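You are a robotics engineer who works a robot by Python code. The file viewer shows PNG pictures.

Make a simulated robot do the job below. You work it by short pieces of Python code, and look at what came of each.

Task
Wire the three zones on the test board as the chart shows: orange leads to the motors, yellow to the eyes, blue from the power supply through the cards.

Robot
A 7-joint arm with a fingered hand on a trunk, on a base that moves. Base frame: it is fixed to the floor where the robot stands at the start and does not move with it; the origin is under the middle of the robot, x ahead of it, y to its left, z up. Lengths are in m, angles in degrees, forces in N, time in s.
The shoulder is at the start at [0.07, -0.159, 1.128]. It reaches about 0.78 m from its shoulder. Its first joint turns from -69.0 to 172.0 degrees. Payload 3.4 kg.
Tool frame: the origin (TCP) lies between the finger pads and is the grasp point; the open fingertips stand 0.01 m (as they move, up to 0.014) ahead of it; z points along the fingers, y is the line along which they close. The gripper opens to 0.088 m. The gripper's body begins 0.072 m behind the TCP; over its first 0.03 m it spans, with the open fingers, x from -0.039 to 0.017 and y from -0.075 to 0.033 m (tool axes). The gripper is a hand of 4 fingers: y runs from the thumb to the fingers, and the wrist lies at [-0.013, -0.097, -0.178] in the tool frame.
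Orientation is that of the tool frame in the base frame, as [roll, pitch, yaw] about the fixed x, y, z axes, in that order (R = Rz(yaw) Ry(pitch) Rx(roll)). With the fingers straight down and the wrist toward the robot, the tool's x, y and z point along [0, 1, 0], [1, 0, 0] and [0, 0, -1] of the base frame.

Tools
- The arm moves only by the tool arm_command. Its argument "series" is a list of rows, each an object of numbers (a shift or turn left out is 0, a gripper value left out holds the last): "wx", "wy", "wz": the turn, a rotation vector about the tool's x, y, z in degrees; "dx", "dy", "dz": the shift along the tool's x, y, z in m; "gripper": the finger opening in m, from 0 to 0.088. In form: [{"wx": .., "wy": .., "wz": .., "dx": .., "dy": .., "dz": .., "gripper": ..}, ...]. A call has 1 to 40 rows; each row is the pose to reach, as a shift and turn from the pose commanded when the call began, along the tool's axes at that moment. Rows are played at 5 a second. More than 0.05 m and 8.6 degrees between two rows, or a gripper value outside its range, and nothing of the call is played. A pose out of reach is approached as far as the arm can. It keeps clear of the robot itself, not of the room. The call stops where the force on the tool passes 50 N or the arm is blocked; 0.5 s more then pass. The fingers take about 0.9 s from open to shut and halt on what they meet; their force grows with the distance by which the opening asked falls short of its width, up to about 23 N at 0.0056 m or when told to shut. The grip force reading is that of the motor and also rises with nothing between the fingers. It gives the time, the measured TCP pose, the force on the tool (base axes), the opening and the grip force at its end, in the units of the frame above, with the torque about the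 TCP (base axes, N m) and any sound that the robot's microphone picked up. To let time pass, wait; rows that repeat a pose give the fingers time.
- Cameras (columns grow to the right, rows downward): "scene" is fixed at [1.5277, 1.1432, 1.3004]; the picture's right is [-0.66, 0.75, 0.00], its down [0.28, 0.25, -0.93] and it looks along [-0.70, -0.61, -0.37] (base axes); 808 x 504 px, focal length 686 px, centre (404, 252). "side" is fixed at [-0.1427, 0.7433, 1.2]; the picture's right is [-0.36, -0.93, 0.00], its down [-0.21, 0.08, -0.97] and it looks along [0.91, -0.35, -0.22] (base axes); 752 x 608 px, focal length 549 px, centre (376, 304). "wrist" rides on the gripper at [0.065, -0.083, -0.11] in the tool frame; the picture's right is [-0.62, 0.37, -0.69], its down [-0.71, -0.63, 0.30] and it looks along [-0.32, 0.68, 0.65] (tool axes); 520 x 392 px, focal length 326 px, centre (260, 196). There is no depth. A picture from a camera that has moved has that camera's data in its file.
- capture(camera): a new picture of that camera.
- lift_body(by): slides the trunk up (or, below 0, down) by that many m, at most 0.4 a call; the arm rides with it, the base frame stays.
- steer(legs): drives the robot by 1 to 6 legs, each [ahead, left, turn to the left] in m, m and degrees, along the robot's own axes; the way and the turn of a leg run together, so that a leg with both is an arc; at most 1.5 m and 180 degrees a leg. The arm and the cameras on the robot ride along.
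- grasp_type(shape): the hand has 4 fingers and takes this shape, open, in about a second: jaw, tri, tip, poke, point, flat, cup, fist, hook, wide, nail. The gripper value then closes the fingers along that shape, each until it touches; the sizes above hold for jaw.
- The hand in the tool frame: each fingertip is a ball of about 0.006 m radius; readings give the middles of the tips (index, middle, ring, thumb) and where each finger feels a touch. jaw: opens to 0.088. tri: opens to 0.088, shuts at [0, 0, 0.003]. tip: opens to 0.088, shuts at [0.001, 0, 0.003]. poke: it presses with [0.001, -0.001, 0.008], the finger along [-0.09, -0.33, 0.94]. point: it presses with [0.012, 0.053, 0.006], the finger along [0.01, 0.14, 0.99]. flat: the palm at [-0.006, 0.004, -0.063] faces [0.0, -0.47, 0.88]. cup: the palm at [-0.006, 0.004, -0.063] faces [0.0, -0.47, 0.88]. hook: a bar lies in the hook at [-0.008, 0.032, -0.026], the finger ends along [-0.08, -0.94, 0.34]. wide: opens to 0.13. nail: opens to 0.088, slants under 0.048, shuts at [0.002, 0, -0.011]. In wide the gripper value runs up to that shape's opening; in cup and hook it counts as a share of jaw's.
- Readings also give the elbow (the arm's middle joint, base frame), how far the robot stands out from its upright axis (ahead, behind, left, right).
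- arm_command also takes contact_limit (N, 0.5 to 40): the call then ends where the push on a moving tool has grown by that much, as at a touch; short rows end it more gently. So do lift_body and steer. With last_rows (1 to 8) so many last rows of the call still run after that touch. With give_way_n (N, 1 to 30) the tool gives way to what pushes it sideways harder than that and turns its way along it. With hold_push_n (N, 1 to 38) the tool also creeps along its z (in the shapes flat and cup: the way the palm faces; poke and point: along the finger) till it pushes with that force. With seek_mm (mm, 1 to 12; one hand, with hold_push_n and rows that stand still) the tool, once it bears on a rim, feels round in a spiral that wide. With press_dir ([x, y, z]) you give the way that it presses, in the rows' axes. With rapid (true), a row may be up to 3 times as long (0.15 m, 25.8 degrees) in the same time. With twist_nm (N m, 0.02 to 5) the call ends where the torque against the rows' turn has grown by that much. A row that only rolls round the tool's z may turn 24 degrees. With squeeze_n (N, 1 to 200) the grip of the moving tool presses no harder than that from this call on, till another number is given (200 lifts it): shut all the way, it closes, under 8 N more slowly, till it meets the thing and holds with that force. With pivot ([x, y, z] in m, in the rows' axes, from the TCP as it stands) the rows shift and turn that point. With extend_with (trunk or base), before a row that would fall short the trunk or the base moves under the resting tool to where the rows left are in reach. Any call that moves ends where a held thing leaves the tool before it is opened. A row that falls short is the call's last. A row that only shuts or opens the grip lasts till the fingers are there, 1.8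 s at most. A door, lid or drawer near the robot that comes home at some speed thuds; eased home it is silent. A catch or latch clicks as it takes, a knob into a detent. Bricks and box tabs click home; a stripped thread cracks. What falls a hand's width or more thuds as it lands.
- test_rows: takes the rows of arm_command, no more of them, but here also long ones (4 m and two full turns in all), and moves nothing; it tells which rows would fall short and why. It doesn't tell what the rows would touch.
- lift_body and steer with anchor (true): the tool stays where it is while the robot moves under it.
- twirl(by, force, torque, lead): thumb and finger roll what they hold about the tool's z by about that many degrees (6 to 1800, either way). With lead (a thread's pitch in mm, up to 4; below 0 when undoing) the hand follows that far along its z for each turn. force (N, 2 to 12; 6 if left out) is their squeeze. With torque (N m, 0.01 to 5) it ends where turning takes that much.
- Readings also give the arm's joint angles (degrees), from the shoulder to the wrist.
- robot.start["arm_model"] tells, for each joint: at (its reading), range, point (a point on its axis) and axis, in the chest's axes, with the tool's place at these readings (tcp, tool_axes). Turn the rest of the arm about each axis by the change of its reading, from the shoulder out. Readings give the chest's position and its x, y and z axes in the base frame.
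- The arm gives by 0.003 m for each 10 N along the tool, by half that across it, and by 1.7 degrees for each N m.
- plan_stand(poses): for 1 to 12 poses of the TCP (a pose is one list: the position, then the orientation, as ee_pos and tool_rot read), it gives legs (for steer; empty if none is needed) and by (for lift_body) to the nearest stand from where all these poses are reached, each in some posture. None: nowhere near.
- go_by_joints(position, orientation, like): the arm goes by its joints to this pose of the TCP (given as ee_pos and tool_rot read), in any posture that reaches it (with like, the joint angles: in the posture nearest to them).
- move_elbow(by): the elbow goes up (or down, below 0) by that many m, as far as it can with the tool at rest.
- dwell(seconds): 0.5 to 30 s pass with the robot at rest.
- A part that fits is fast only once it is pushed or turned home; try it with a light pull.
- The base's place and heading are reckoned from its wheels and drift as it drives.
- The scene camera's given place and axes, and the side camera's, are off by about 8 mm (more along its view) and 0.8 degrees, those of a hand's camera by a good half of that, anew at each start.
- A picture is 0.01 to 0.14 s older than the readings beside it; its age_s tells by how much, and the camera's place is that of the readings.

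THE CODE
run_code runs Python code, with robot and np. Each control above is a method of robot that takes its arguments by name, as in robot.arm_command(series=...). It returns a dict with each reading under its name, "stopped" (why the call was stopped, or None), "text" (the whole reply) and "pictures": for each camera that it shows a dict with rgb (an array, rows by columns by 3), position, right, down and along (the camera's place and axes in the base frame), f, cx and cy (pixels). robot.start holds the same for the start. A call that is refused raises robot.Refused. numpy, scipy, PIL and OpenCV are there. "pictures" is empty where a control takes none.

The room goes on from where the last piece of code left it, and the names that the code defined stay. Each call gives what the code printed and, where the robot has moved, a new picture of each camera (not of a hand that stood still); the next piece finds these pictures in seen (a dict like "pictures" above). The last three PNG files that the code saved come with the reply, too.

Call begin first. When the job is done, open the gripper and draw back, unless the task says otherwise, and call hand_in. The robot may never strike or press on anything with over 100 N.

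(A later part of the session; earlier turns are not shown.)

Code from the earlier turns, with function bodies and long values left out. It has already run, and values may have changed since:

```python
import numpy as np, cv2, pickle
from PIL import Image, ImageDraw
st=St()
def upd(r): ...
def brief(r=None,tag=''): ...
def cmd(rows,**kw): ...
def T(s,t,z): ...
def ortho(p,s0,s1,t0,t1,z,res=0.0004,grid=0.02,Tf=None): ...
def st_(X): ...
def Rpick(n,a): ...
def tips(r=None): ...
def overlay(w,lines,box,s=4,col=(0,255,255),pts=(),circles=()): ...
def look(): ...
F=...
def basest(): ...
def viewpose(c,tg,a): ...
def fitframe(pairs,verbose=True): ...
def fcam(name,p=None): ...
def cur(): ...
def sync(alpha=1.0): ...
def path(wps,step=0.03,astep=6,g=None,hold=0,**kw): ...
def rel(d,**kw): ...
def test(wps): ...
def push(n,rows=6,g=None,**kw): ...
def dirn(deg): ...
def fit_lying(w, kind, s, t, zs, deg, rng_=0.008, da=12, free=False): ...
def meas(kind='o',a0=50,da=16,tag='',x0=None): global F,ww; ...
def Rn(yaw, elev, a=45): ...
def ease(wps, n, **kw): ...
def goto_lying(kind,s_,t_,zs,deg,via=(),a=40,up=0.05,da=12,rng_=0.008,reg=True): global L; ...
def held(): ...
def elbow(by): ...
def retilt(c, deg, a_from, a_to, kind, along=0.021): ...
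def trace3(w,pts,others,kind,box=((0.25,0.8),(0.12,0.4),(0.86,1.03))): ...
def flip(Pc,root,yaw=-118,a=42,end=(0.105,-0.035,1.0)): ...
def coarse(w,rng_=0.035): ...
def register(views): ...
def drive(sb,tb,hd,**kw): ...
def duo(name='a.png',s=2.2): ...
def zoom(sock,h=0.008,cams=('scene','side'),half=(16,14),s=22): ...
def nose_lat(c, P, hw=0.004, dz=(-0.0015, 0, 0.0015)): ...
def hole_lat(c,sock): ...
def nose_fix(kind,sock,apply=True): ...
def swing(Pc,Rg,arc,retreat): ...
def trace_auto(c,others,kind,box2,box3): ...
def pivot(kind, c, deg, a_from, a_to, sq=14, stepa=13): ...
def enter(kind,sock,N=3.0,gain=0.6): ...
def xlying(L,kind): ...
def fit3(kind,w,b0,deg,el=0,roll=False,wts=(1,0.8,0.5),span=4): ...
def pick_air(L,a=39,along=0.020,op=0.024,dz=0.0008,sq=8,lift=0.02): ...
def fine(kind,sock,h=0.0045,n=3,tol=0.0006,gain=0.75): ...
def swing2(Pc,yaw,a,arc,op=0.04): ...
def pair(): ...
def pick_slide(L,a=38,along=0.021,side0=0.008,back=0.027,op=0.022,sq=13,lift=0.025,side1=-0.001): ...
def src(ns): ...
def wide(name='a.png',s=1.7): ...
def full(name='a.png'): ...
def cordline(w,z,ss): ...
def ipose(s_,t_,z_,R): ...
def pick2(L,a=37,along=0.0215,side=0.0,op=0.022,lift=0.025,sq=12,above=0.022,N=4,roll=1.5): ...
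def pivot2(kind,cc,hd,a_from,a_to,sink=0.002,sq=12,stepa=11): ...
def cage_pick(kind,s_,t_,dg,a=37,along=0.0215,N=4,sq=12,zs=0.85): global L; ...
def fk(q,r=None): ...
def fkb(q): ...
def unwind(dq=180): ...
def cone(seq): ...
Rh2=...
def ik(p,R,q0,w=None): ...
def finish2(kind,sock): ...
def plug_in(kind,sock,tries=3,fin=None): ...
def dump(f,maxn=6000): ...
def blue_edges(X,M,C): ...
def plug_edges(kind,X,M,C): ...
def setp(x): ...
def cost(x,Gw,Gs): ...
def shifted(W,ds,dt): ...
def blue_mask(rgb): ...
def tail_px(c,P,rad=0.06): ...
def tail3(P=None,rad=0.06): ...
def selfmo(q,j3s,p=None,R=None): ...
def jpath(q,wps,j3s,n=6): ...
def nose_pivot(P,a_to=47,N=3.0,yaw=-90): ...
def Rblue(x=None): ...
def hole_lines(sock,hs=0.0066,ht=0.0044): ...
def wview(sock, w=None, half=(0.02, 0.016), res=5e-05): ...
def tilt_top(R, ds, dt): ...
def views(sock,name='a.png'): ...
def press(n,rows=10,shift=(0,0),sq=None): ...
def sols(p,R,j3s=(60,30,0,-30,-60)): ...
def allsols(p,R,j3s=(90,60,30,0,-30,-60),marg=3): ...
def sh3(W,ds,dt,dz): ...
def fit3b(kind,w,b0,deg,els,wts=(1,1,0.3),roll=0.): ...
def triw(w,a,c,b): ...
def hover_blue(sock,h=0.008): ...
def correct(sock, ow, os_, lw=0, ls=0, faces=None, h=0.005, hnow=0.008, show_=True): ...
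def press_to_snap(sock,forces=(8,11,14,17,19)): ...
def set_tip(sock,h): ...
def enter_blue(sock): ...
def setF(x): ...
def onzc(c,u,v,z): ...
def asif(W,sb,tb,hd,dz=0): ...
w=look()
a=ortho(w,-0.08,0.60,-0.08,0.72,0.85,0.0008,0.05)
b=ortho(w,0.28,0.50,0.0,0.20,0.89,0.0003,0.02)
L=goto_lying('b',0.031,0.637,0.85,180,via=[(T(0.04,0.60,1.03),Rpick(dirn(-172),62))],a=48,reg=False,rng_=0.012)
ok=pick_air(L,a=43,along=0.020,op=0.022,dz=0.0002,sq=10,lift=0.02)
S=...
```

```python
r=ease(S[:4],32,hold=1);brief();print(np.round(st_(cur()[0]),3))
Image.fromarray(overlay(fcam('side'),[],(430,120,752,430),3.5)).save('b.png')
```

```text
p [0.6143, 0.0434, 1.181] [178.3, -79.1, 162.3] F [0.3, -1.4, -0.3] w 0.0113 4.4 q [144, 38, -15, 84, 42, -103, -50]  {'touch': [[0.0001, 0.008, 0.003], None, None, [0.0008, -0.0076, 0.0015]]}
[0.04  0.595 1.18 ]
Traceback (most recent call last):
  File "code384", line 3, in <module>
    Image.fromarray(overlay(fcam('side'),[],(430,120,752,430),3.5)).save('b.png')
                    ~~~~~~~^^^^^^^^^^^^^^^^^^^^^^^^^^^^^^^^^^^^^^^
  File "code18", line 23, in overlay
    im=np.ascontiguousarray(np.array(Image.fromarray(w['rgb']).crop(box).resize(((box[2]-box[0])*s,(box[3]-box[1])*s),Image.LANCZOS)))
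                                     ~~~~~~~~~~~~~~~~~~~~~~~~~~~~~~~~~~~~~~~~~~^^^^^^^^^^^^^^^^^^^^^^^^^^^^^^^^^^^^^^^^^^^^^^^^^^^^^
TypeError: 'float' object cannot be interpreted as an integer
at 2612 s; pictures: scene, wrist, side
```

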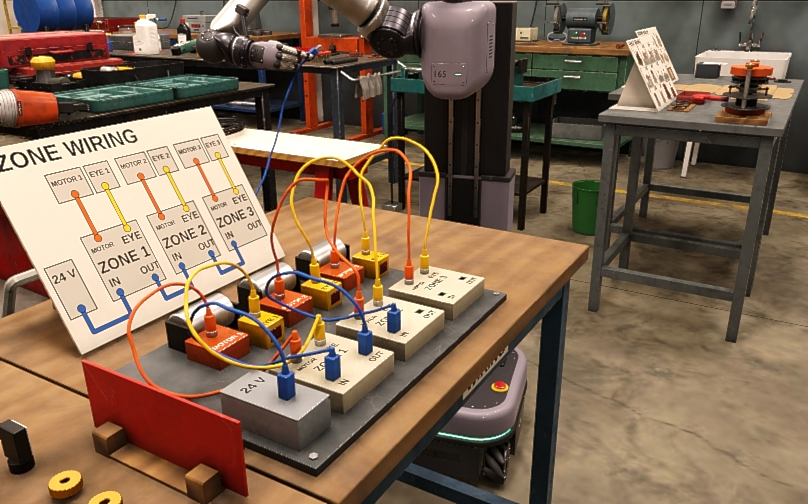

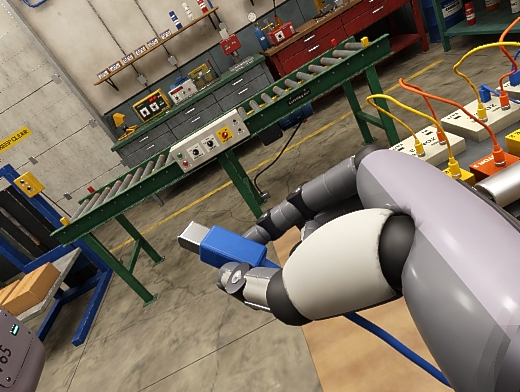

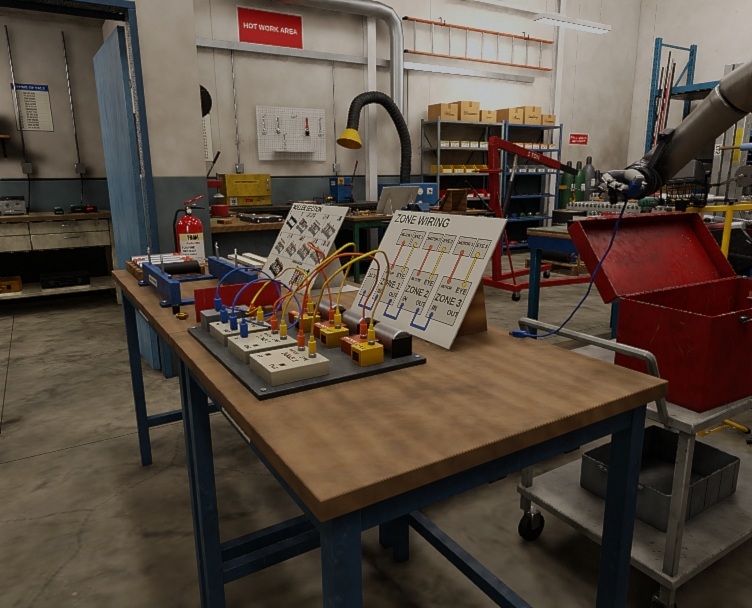

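```python
b=basest();A_=[(T(0.04,0.54,1.20),Rn(-130,38,46)),(T(0.06,0.47,1.20),Rn(-115,38,46))]
print(test(A_))
for dtb in(-0.25,-0.30,-0.35):
    B_=[(T(0.08,0.47+dtb,1.15),Rn(-105,28,48)),(T(0.11,0.10,1.0),Rn(-97,8,50)),(T(0.125,0.07,0.90),Rn(-92,0,52)),(T(0.125,0.068,0.857),Rn(-90,0,52))]
    print(dtb,test(A_+asif(B_,b[0],b[1]+dtb,b[2]))[:200])
```

```text
ok
-0.25 ok
-0.3 ok
-0.35 ok
at 2612 s; pictures: scene, wrist, side
```

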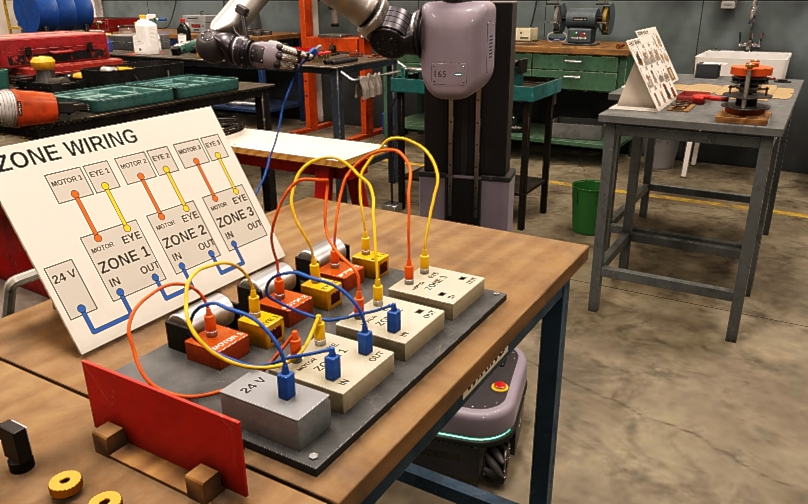

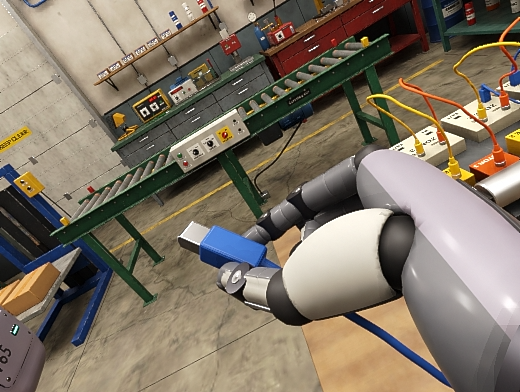

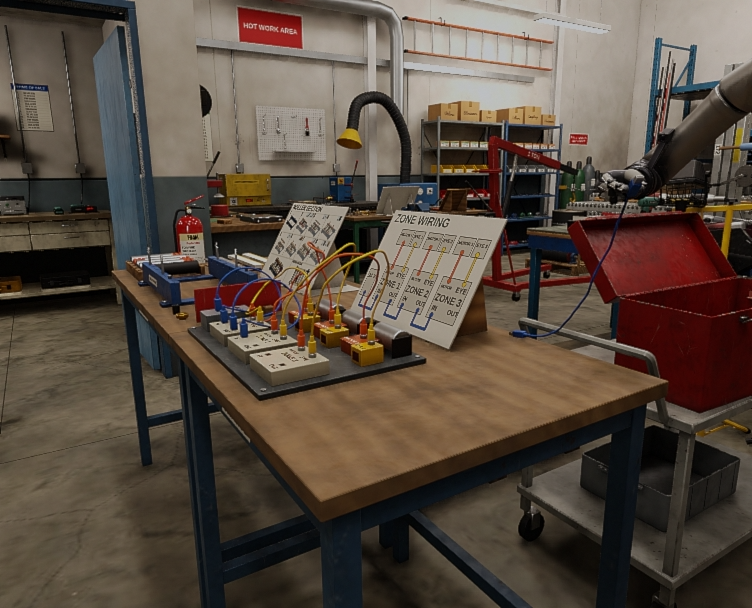

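```python
r=ease(A_,18,hold=0);brief()
if not r['stopped']:
    r=drive(b[0]-0.01,b[1]-0.28,b[2],contact_limit=15);brief();print(np.round(st_(cur()[0]),3),held())
```

```text
p [0.601, 0.167, 1.201] [-178.8, -81.9, 129.2] F [-0.3, 0.3, -0.7] w 0.0096 4.4 q [160, 31, -14, 116, 72, -67, -56]  {'touch': [[0.0004, 0.0079, 0.0026], None, None, [0.0004, -0.0067, 0.003]]}
base [-0.412  0.175 13.82 ] None
 p [0.5202, 0.4343, 1.1999] [-179.5, -82.2, 130.2] F [-0.2, 0.2, -0.6] w 0.0098 4.3 q [160, 31, -14, 116, 72, -67, -56]  {'touch': [[0.0015, 0.0081, 0.0032], None, None, [0.0007, -0.0071, 0.0031]]}
[0.053 0.192 1.2  ] True
at 2622 s; pictures: scene, wrist, side
```

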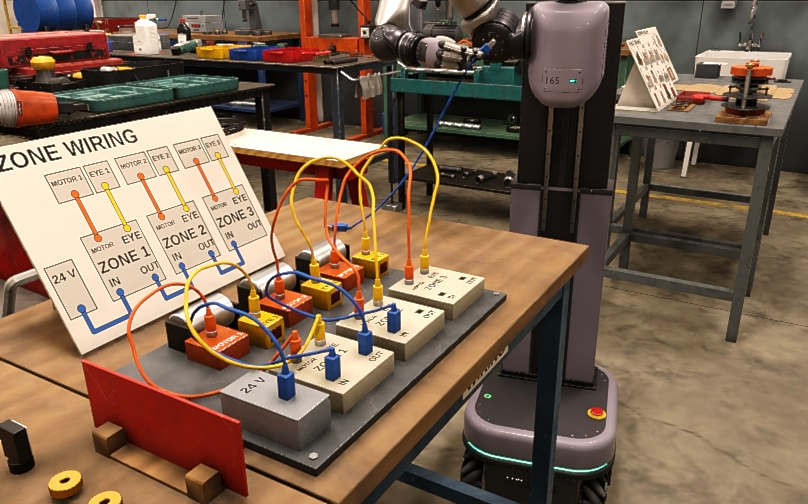

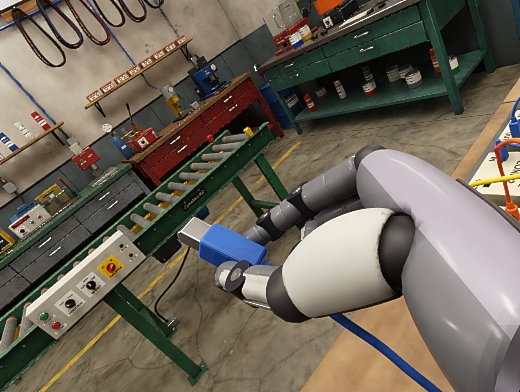

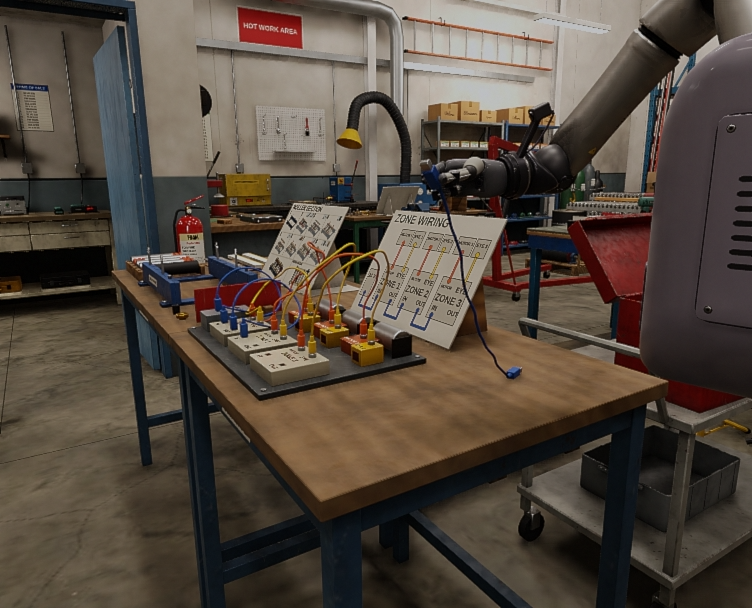

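```python
B_=[(T(0.06,0.125,1.10),Rn(-105,22,52)),(T(0.07,0.07,0.97),Rn(-97,6,54)),(T(0.07,0.055,0.875),Rn(-92,0,56))];tx=test(B_+[(T(0.07,0.055,0.855),Rn(-92,0,60))]);print(tx)
if tx=='ok':
    r=ease(B_,28,hold=2);brief();im=meas('b',a0=58,x0=F['x']+[12,0,0,0,0,0])
```

```text
ok
 p [0.4981, 0.5715, 0.8748] [-179.8, -33.7, 107.1] F [0.1, 0.1, 0.8] w 0.0098 4.6 q [104, 23, 33, 111, 4, 41, -6]  {'mean force': [0.34, 0.28, 0.13], 'touch': [[-0.0003, 0.0082, 0.0033], None, None, [-0.0002, -0.0073, 0.003]]}
 [66.6  4.9  0.6 20.7 -1.8  0.7] 83 tip [0.065  0.0205 0.8763] n s,t,z [-0.117 -0.977  0.179]
at 2630 s; pictures: scene, wrist, side
```

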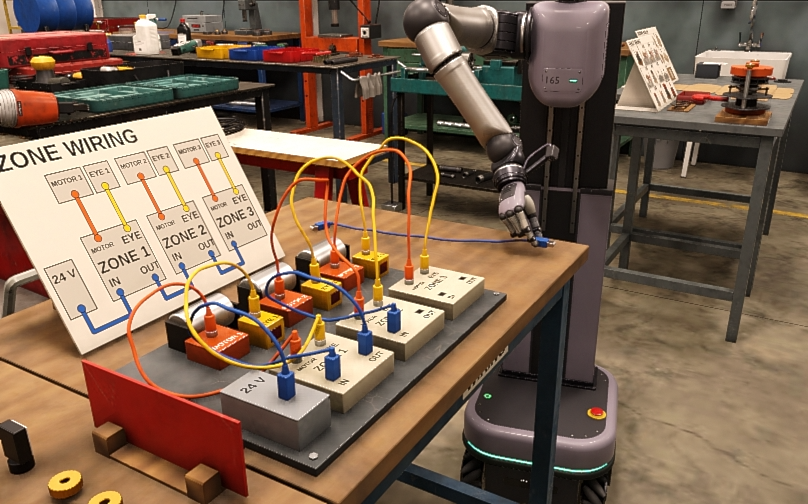

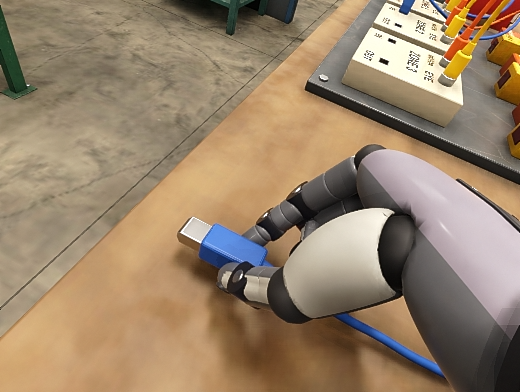

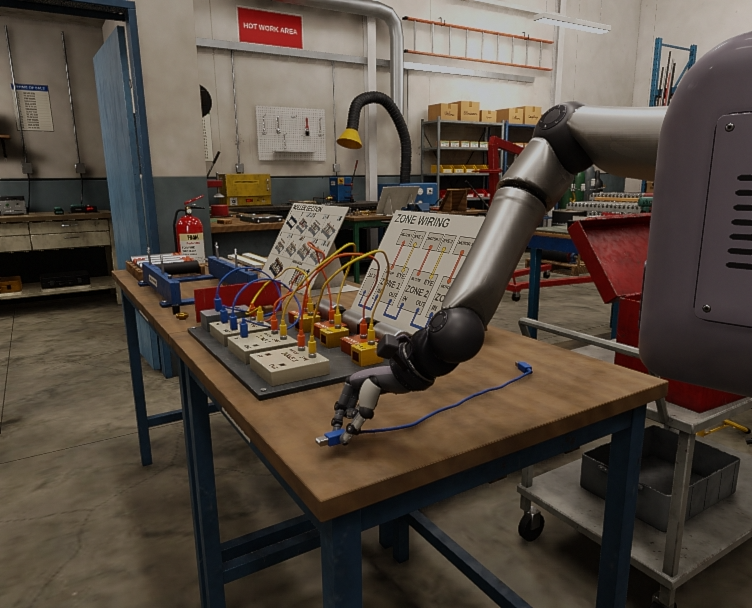

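```python
R=Rn(-90,0,61)
r=path([(T(0.07,0.06,0.863),R)],step=0.006,hold=1);r=push(1.5,10);print(np.round(tips()[[0,3]],4),r['mean force'])
cmd([{'gripper':0.0}]*2,squeeze_n=2);cmd([{'gripper':0.024}]*3);sync()
r=rel([0,0,0.03],step=0.006,hold=1);w=look();L=fit_lying(w,'b',0.068,0.05,0.85,-92,rng_=0.008,da=12);Image.fromarray(L['im']).save('a.png')
W=[(T(0.07,0.09,0.98),Rn(-95,0,62)),(T(0.04,0.20,1.10),Rpick(dirn(-125),72)),(T(0.0,0.27,1.12),Rpick(dirn(-146),80))];tx=test(W);print(tx)
if tx=='ok': path(W,hold=1);brief()
```

```text
[[0.0787 0.0599 0.8576]
 [0.0581 0.0598 0.8592]] [-0.05, 0.24, 0.62]
lying [ 69.2  53.9 -91.2   0.1   0.1  -0.2] score 70
ok
 p [0.4877, 0.3436, 1.1193] [179.8, -9.9, 161.1] F [0.1, 0.3, 0.2] w 0.0229 0.0 q [171, 93, 28, 129, -70, -70, 1]
at 2642 s; pictures: scene, wrist, side, a.png
```

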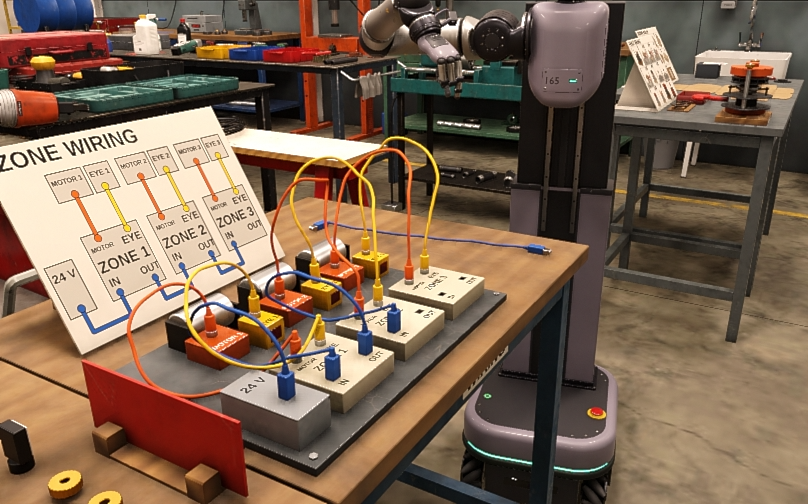

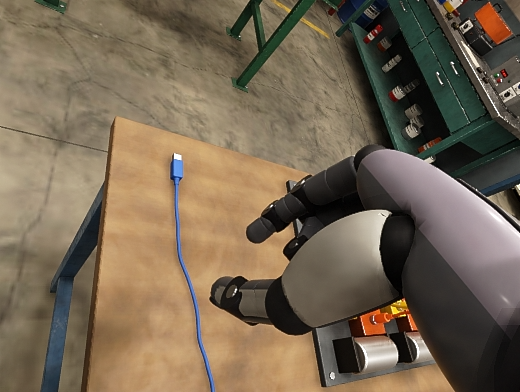

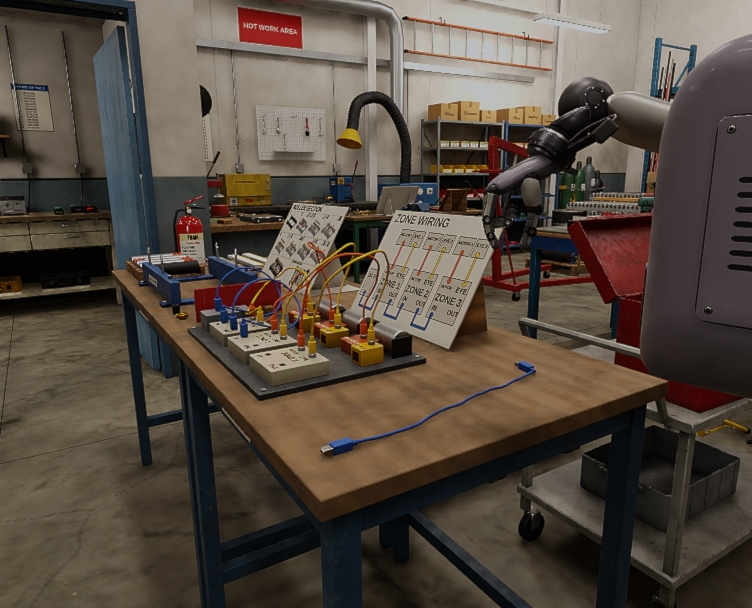

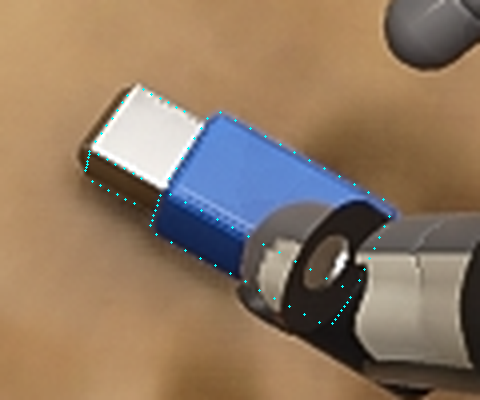

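```python
r=path([(T(0.02,0.30,1.13),Rpick(dirn(-146),80))],hold=1);elbow(0.35);sync();brief()
Rp=Rpick(dirn(-91),37);Ra=Rn(-7,52,42)
S=[(T(0.08,0.06,0.99),Rn(-90,-8,38)),(T(0.069,0.09,0.91),Rp),(T(0.069,0.06,0.857),Rp),(T(0.07,0.09,0.95),Rn(-88,6,42)),(T(0.07,0.13,1.03),Rn(-80,12,42)),(T(0.07,0.17,1.18),Rn(-50,35,42)),(T(0.08,0.17,1.32),Rh2),(T(0.10,0.12,1.35),Rh2),(T(0.145,0.076,1.35),Rn(-10,52,42)),(T(0.145,0.076,1.328),Rn(-10,52,42)),(T(0.25,0.077,1.315),Ra),(T(0.345,0.077,1.273),Rn(-8,50,42)),(T(0.38,0.077,1.22),Rn(-12,40,42)),(T(0.42,0.073,1.18),Rn(-30,18,42)),(T(0.435,0.065,1.15),Rn(-55,-8,42)),(T(0.445,0.06,1.11),Rn(-80,-42,45)),(T(0.453,0.065,1.06),Rn(-88,-70,45)),(T(0.461,0.07,1.0),Rn(-90,-90,45)),(T(0.465,0.081,0.91),Rn(-90,-90,62))]
for sb in(0.0,0.03,0.06):
  for tb in(-0.38,-0.41):
    print(sb,tb,test(asif(S,sb,tb,-36.5))[:160].strip())
```

```text
elbow [0.3621, -0.0143, 1.2135] [157, 93, 41, 122, -68, -71, -6] 
 p [0.5147, 0.3214, 1.1286] [179.9, -9.9, 161.0] F [-0.5, 0.4, -0.6] w 0.0229 0.0 q [157, 94, 41, 123, -68, -72, -6]  {'out of reach, approached as far as the arm can': 'row 1'}
0.0 -0.38 would fall short: row 11 (row 11: joint 4 at its end (1 is at the shoulder); short by 0.105 m and 3.0 degrees; another posture of the arm reaches the last pose;
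0.0 -0.41 ok
0.03 -0.38 would fall short: row 11, 12, 13, 14 (row 11: joint 4 at its end (1 is at the shoulder); short by 0.094 m and 3.0 degrees; another posture of the arm reaches th
0.03 -0.41 ok
0.06 -0.38 would fall short: row 11, 12 (row 11: joint 4 at its end (1 is at the shoulder); short by 0.082 m and 3.0 degrees; another posture of the arm reaches the last p
0.06 -0.41 ok
at 2646 s; pictures: scene, wrist, side
```

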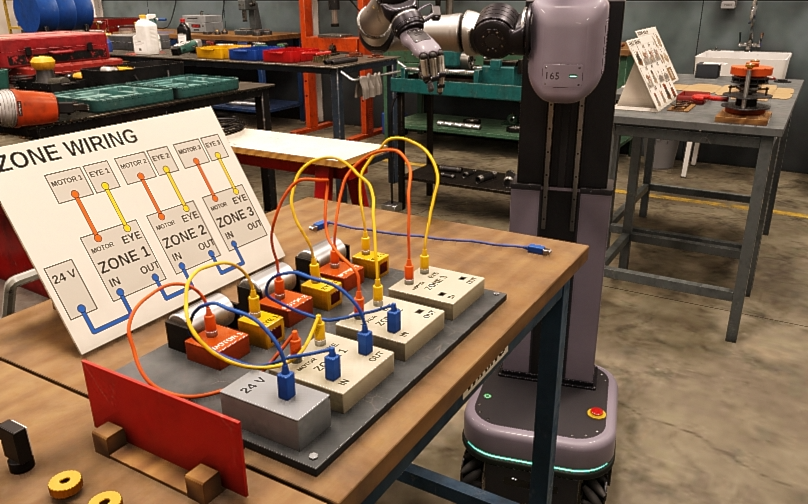

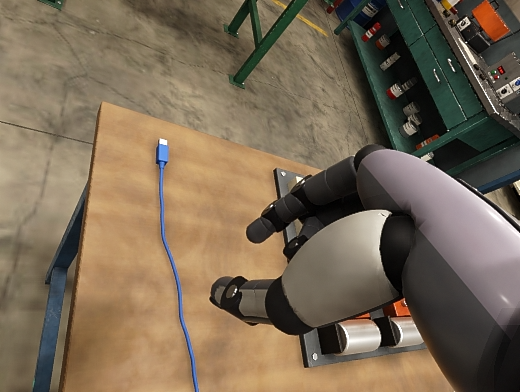

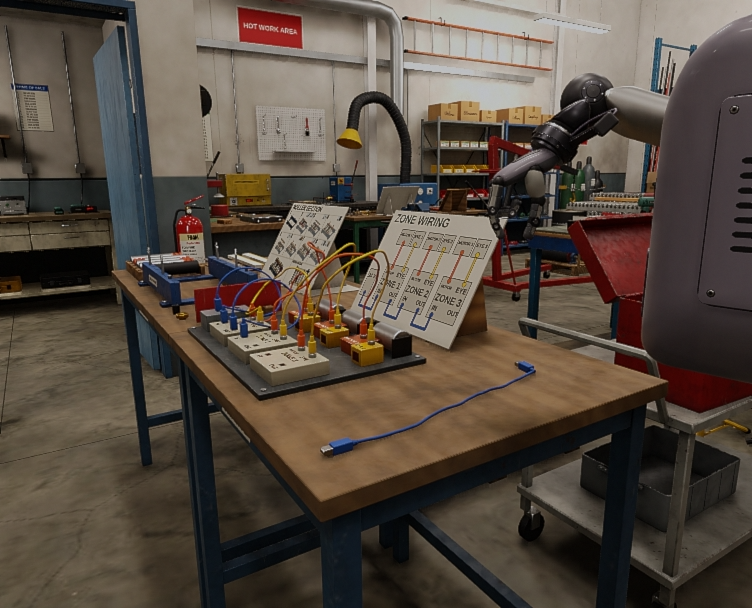

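```python
r=drive(-0.39,-0.45,13.8)
if not r['stopped']:
    r=upd(robot.go_by_joints(position=list(map(float,st.r['ee_pos'])),orientation=list(map(float,st.r['tool_rot'])),like=[160.,-3.,-28.,120.,55.,-59.,-106.]));sync();brief()
    print(np.round(st_(cur()[0]),3),st.r['trunk travel left (down, up)'])
    for sb in(0.0,0.03,0.06):
      for tb in(-0.39,-0.41,-0.43):
        print(sb,tb,test(asif([(T(0.15,0.02,1.08),Rn(-90,-25,38))]+S,sb,tb,-36.5))[:160].strip())
```

```text
base [-0.387 -0.431 14.12 ] None
 p [0.3809, 0.9176, 1.1333] [179.6, -9.7, 161.2] F [0.7, 0.1, 0.0] w 0.0229 0.0 q [162, -7, -38, 123, 64, -66, -112]  
[ 0.046 -0.311  1.133] [-0.842, -0.002]
0.0 -0.39 ok
0.0 -0.41 ok
0.0 -0.43 ok
0.03 -0.39 ok
0.03 -0.41 ok
0.03 -0.43 ok
0.06 -0.39 ok
0.06 -0.41 ok
0.06 -0.43 ok
at 2654 s; pictures: scene, wrist, side
```

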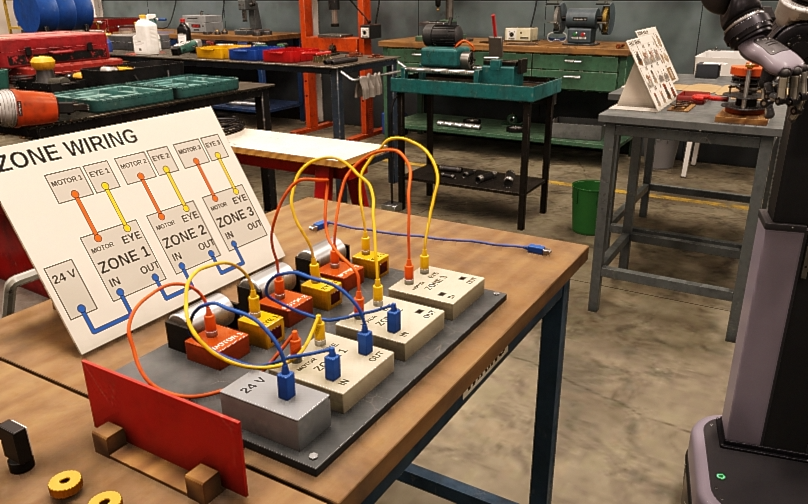

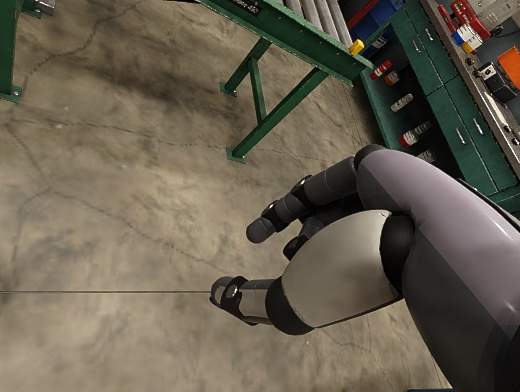

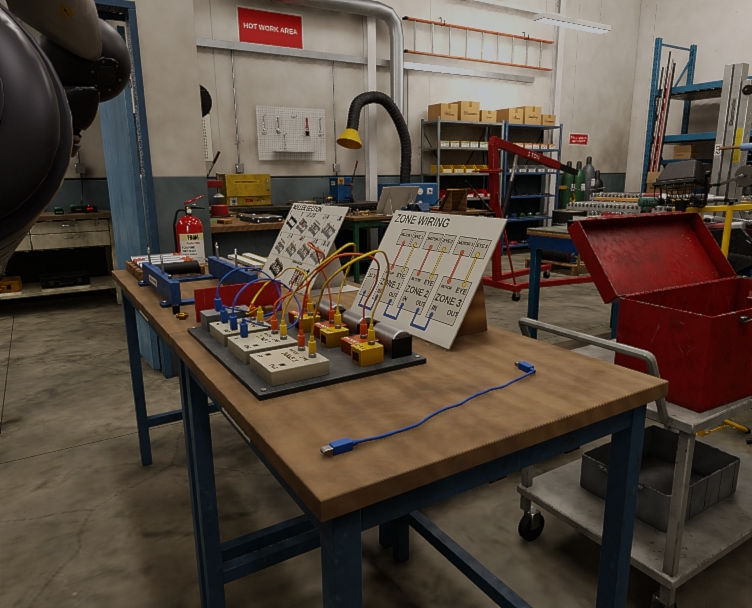

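```python
r=drive(0.03,-0.41,-36.5);upd(robot.lift_body(by=-0.02));sync();brief()
V=[((0.24,-0.04,1.17),(0.38,0.12,0.89)),((0.32,-0.03,1.17),(0.46,0.12,0.89))]
for c,tg in V:
    pp,RR=viewpose(c,tg,55);print(np.round(st_(pp),3),test([(pp,RR)])[:100])
register(V);brief()
```

```text
base [  0.049  -0.414 -35.38 ] None
 p [0.6441, 0.6775, 1.1128] [179.7, -9.8, 111.8] F [-0.6, -0.4, -0.2] w 0.0229 0.0 q [162, -7, -38, 123, 63, -67, -111]  
[0.281 0.049 1.053] would fall short: row 1 (row 1: the arm would meet the robot's body; short by 0.02 m and 8.0 degrees
[0.362 0.055 1.051] ok
would fall short: row 1 (row 1: the arm would meet the robot's body; short by 0.02 m and 8.0 degrees; another posture of the arm reaches the last pose; with extend_with the robot looks for a place from which the rows are in reach)

!! p [0.7619, 0.6509, 1.0594] [-156.0, 9.8, 116.6] F [0.1, -1.4, 1.0] w 0.0229 0.0 q [144, -18, -24, 99, 49, -45, -88]  {'out of reach, approached as far as the arm can': "row 7 (row 7: the arm would meet the robot's body; short by 0.02 m and 5.0 degrees)"}
coarse 1
frame shift mm [ 23.6 -30.4] deg 0.0 n 1 rms mm 0.0
frame shift mm [-0.9 -1.1] deg 3.44 n 7 rms mm 0.16
frame shift mm [ 0.  -0.1] deg 0.1 n 13 rms mm 0.13
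base [  0.057  -0.403 -38.92 ]
 p [0.7619, 0.6509, 1.0594] [-156.0, 9.8, 116.6] F [0.1, -1.4, 1.0] w 0.0229 0.0 q [144, -18, -24, 99, 49, -45, -88]  {'out of reach, approached as far as the arm can': "row 7 (row 7: the arm would meet the robot's body; short by 0.02 m and 5.0 degrees)"}
at 2661 s; pictures: scene, wrist, side
```

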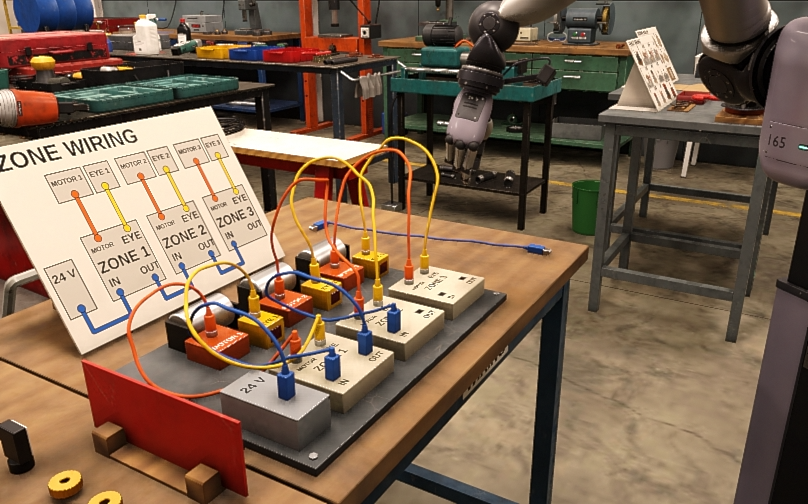

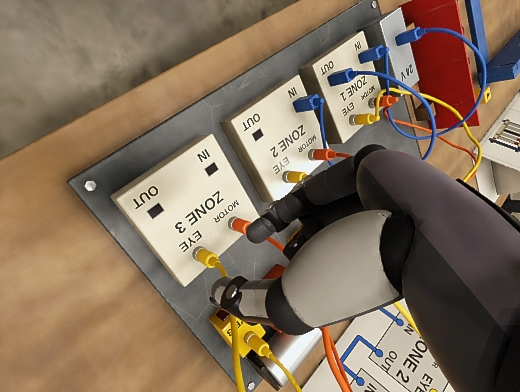

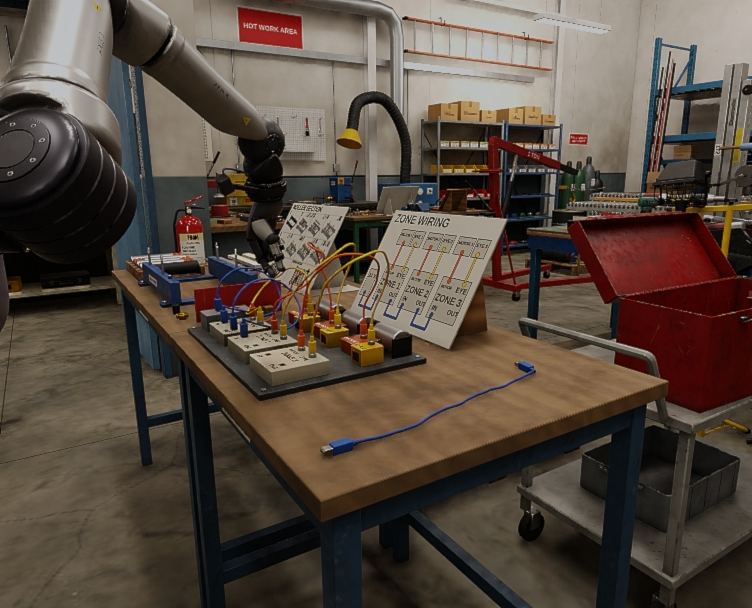

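```python
sync();via=[(T(0.25,0.02,1.09),Rpick(dirn(-95),85)),(T(0.13,0.02,1.08),Rn(-90,-25,38)),(T(0.08,0.06,0.99),Rn(-90,-8,38))]
print(test(via+S[1:])[:200])
L=goto_lying('b',0.069,0.054,0.85,-91,via=via,a=38,reg=False,rng_=0.012);brief()
if L: Image.fromarray(L['im']).save('a.png')
```

```text
ok
lying [ 69.2  57.9 -89.5  -0.    0.   -0.3] score 82
 p [0.5341, 0.5462, 0.9072] [179.8, -52.2, 110.2] F [0.2, 0.3, -0.2] w 0.0229 0.0 q [106, 49, -20, 62, 40, -95, -96]  {'mean force': [0.33, -0.65, 0.15]}
at 2665 s; pictures: scene, wrist, side, a.png
```

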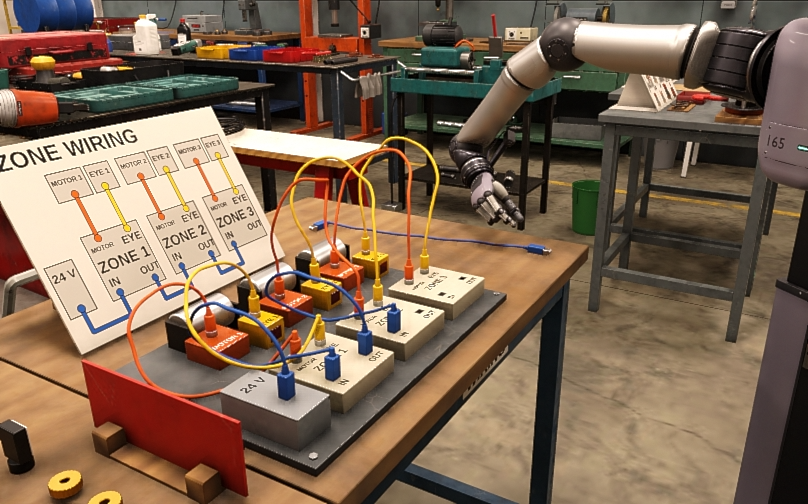

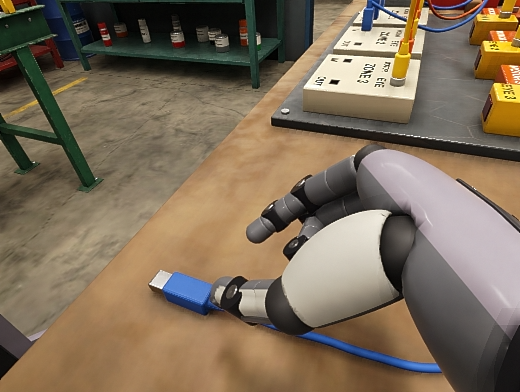

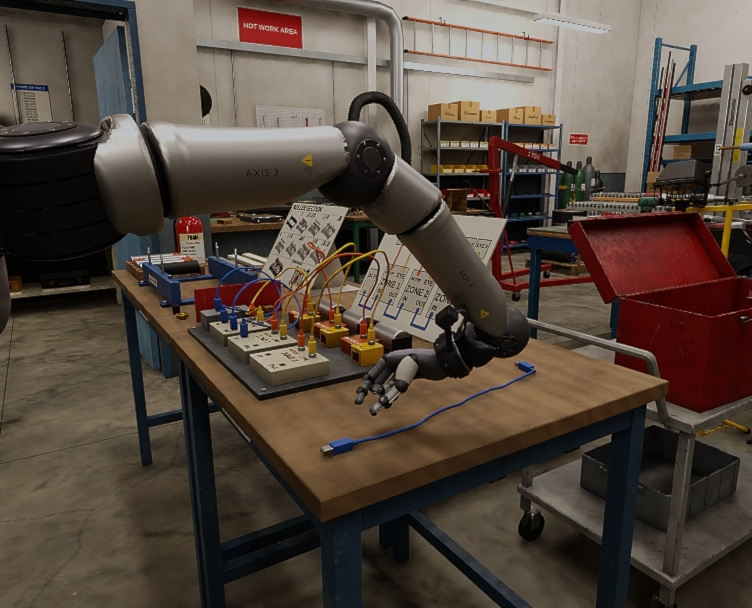

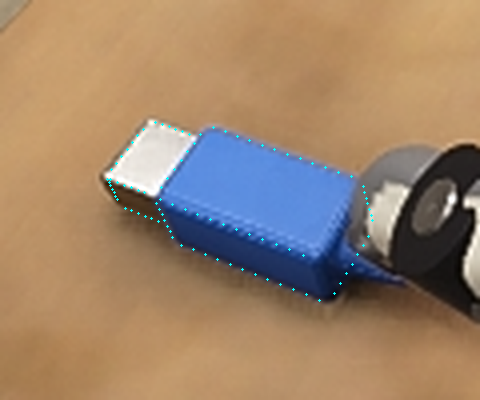

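```python
ok=pick2(L,a=37,along=0.0212);print(ok);brief()
if ok:
    im=meas('b',a0=42)
    W=[(T(0.07,0.09,0.95),Rn(-88,6,42)),(T(0.075,0.13,1.03),Rn(-80,12,42)),(T(0.085,0.17,1.18),Rn(-50,35,42)),(T(0.10,0.19,1.29),Rn(-30,54,42)),(T(0.11,0.19,1.318),Rh2)]
    tx=test(W);print(tx)
    if tx=='ok':
        r=ease(W,34,hold=3);brief();print(tail3(rad=0.07))
        r=ease([(T(0.11,0.19,1.3275),Rh2)],8,hold=6);print(tail3(rad=0.07));wide('b.png')
```

```text
down [[0.0878 0.0646 0.8571]
 [0.053  0.0645 0.858 ]] [-0.12, -0.25, 2.41] [False, False, False, True]
shut [0.8576 0.8581] 0.0079 6.3
lifted 0.0064 5.1 [[0.0014, 0.0058, 0.0037], None, None, [0.0015, -0.009, 0.0031]]
True
 p [0.5224, 0.5777, 0.8817] [177.2, -53.3, 110.9] F [-0.1, 0.1, 0.1] w 0.0064 5.1 q [105, 51, -18, 70, 40, -89, -100]  {'mean force': [0.0, 0.37, 0.05], 'touch': [[0.0014, 0.0058, 0.0037], None, None, [0.0015, -0.009, 0.0031]]}
 [41.3  2.4 -1.  23.4 -0.5 -2.1] 80 tip [0.0672 0.0307 0.8823] n s,t,z [-0.042 -0.996  0.08 ]
ok
 p [0.5978, 0.4772, 1.319] [0.9, -74.0, -142.2] F [1.3, 0.6, -0.4] w 0.007 5.3 q [162, 23, -63, 103, 107, -99, -31]  {'mean force': [-0.05, -0.16, -0.12], 'touch': [[0.0014, 0.0054, 0.0036], None, None, [0.0015, -0.0087, 0.003]]}
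(array([0.0812, 0.2257, 0.8741]), [0.0008, 0.0008])
(array([0.0889, 0.1773, 0.8796]), [0.0019, 0.0019])
at 2688 s; pictures: scene, wrist, side, b.png
```

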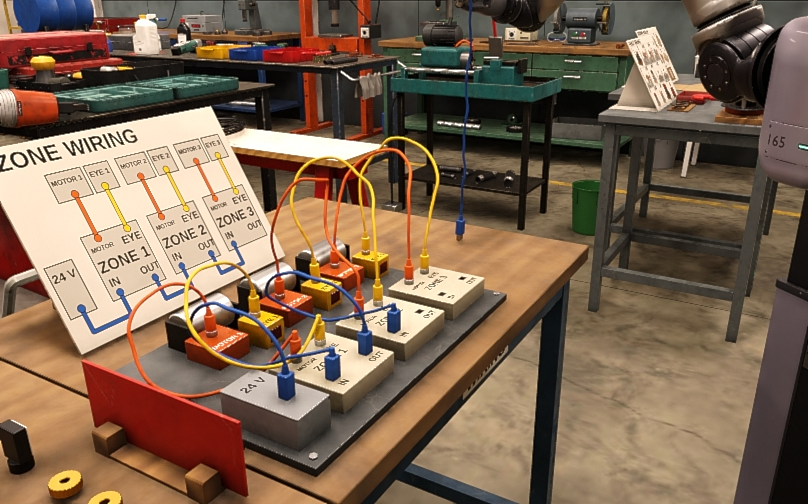

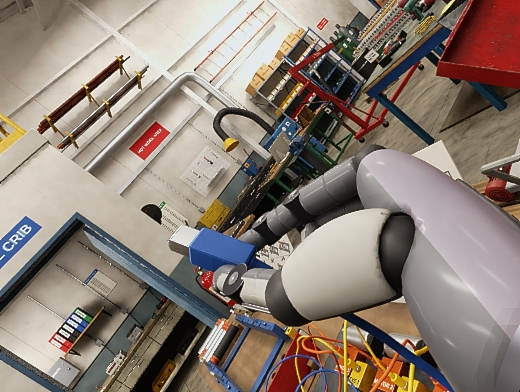

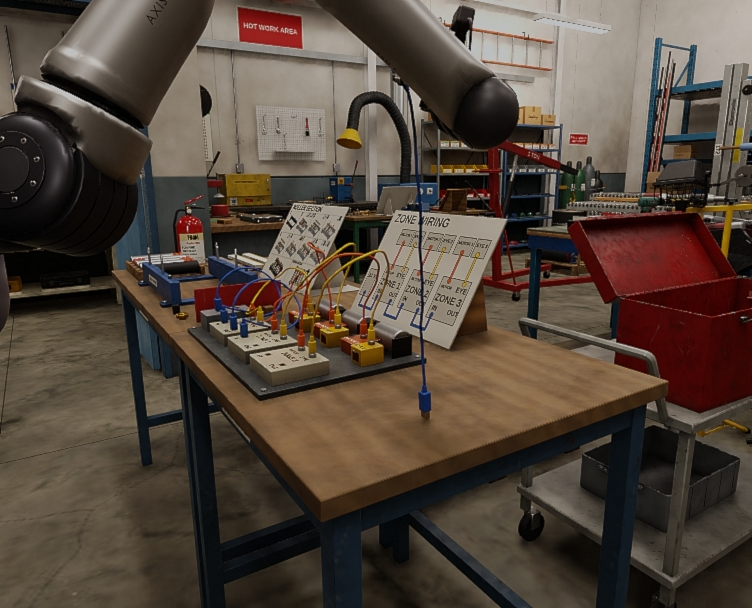

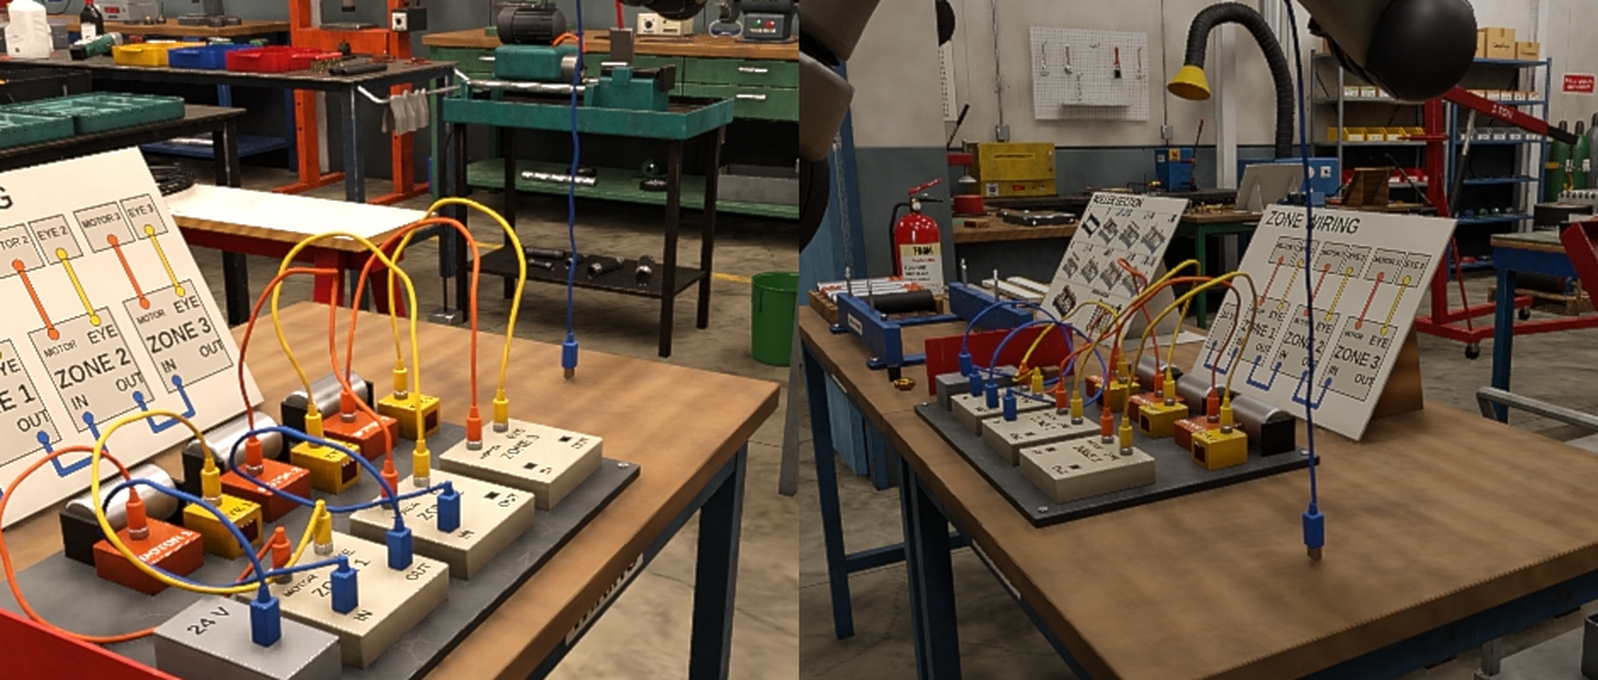

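```python
r=ease([(T(0.11,0.19,1.324),Rh2)],3,hold=7);print(tail3());r=ease([(T(0.11,0.19,1.342),Rh2)],8,hold=1);print(tail3());brief()
Ra=Rn(-7,52,42);s0=0.147;t0=0.077;z0=1.3245
W1=[(T(0.12,0.14,1.345),Rn(-20,55,42)),(T(s0,t0,1.345),Rn(-9,52,42))]
W2=[(T(s0,t0,z0),Rn(-9,52,42)),(T(s0+0.05,t0,z0-0.003),Ra),(T(s0+0.10,t0,z0-0.0125),Ra),(T(s0+0.15,t0,z0-0.0285),Ra),(T(s0+0.20,t0,z0-0.0545),Rn(-8,50,42))]
W3=[(T(0.37,0.075,1.22),Rn(-12,40,42)),(T(0.405,0.07,1.18),Rn(-30,18,42)),(T(0.425,0.062,1.145),Rn(-55,-8,42)),(T(0.44,0.058,1.11),Rn(-80,-42,45)),(T(0.453,0.065,1.06),Rn(-88,-70,45)),(T(0.461,0.07,1.0),Rn(-90,-90,45)),(T(0.465,0.078,0.965),Rn(-90,-90,60))]
print(test(W1+W2+W3+[(T(0.465,0.081,0.905),Rn(-90,-90,64))]))
```

```text
(array([0.0894, 0.1877, 0.8772]), [0.0004, 0.0004])
(array([0.0859, 0.1954, 0.894 ]), [0.0015, 0.0015])
 p [0.5985, 0.475, 1.3432] [0.9, -74.1, -142.2] F [-0.7, 0.2, -0.6] w 0.0064 5.7 q [164, 22, -63, 102, 106, -97, -28]  {'touch': [[0.0012, 0.0051, 0.0039], None, None, [0.0026, -0.0094, 0.0032]]}
ok
at 2692 s; pictures: scene, wrist, side
```

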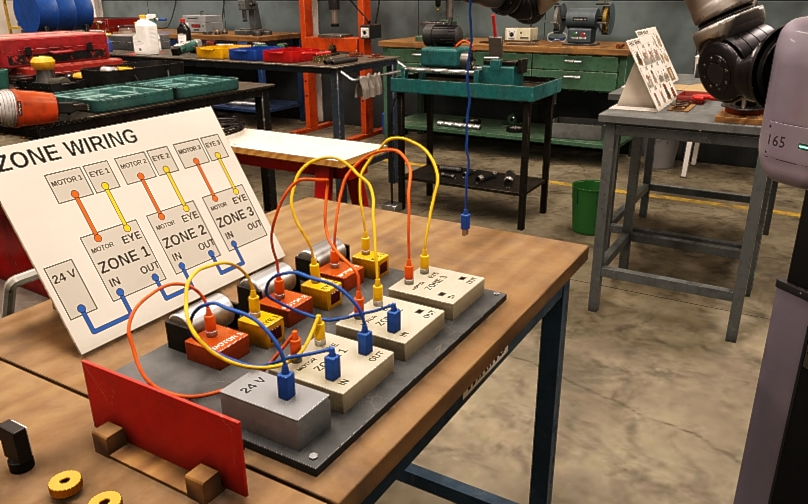

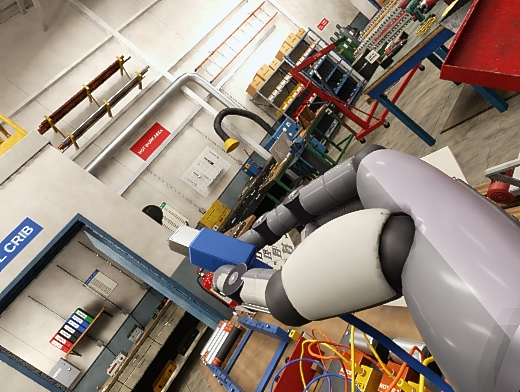

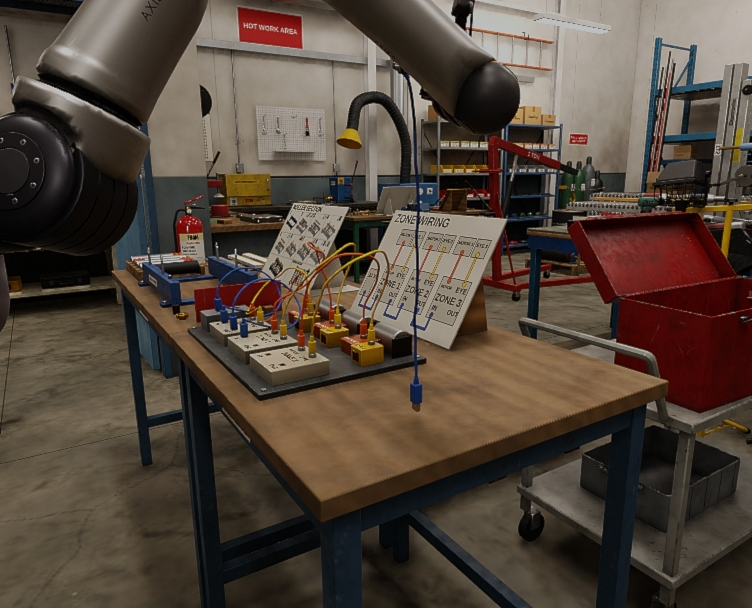

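```python
r=ease(W1,26,hold=2);brief();print(tail3(rad=0.04))
if not r['stopped']:
    r=ease(W2[:1],8,hold=1);print(tail3(rad=0.03))
    r=ease(W2[1:],24,hold=2);brief();print(tail3(T(0.17,0.078,0.87),rad=0.05));wide('b.png')
```

```text
p [0.5983, 0.5944, 1.3452] [2.3, -79.8, -154.5] F [-0.5, 0.0, -0.8] w 0.0064 5.6 q [166, -10, -70, 136, 116, -99, -34]  {'mean force': [0.08, -0.2, -0.39], 'touch': [[0.0005, 0.0064, 0.0039], None, None, [0.0019, -0.0086, 0.0027]]}
(array([0.1226, 0.0749, 0.8972]), [0.0007, 0.0007])
(array([0.1221, 0.0795, 0.8764]), [0.0005, 0.0005])
 p [0.7873, 0.6568, 1.2681] [2.0, -82.2, -155.2] F [-0.7, -0.4, -0.6] w 0.0063 5.7 q [159, -12, -26, 132, 153, -76, -54]  {'mean force': [0.13, -0.06, 0.02], 'touch': [[0.0012, 0.0062, 0.0036], None, None, [0.0022, -0.0093, 0.0023]]}
(array([0.2258, 0.0769, 0.8594]), [0.0002, 0.0002])
at 2706 s; pictures: scene, wrist, side, b.png
```

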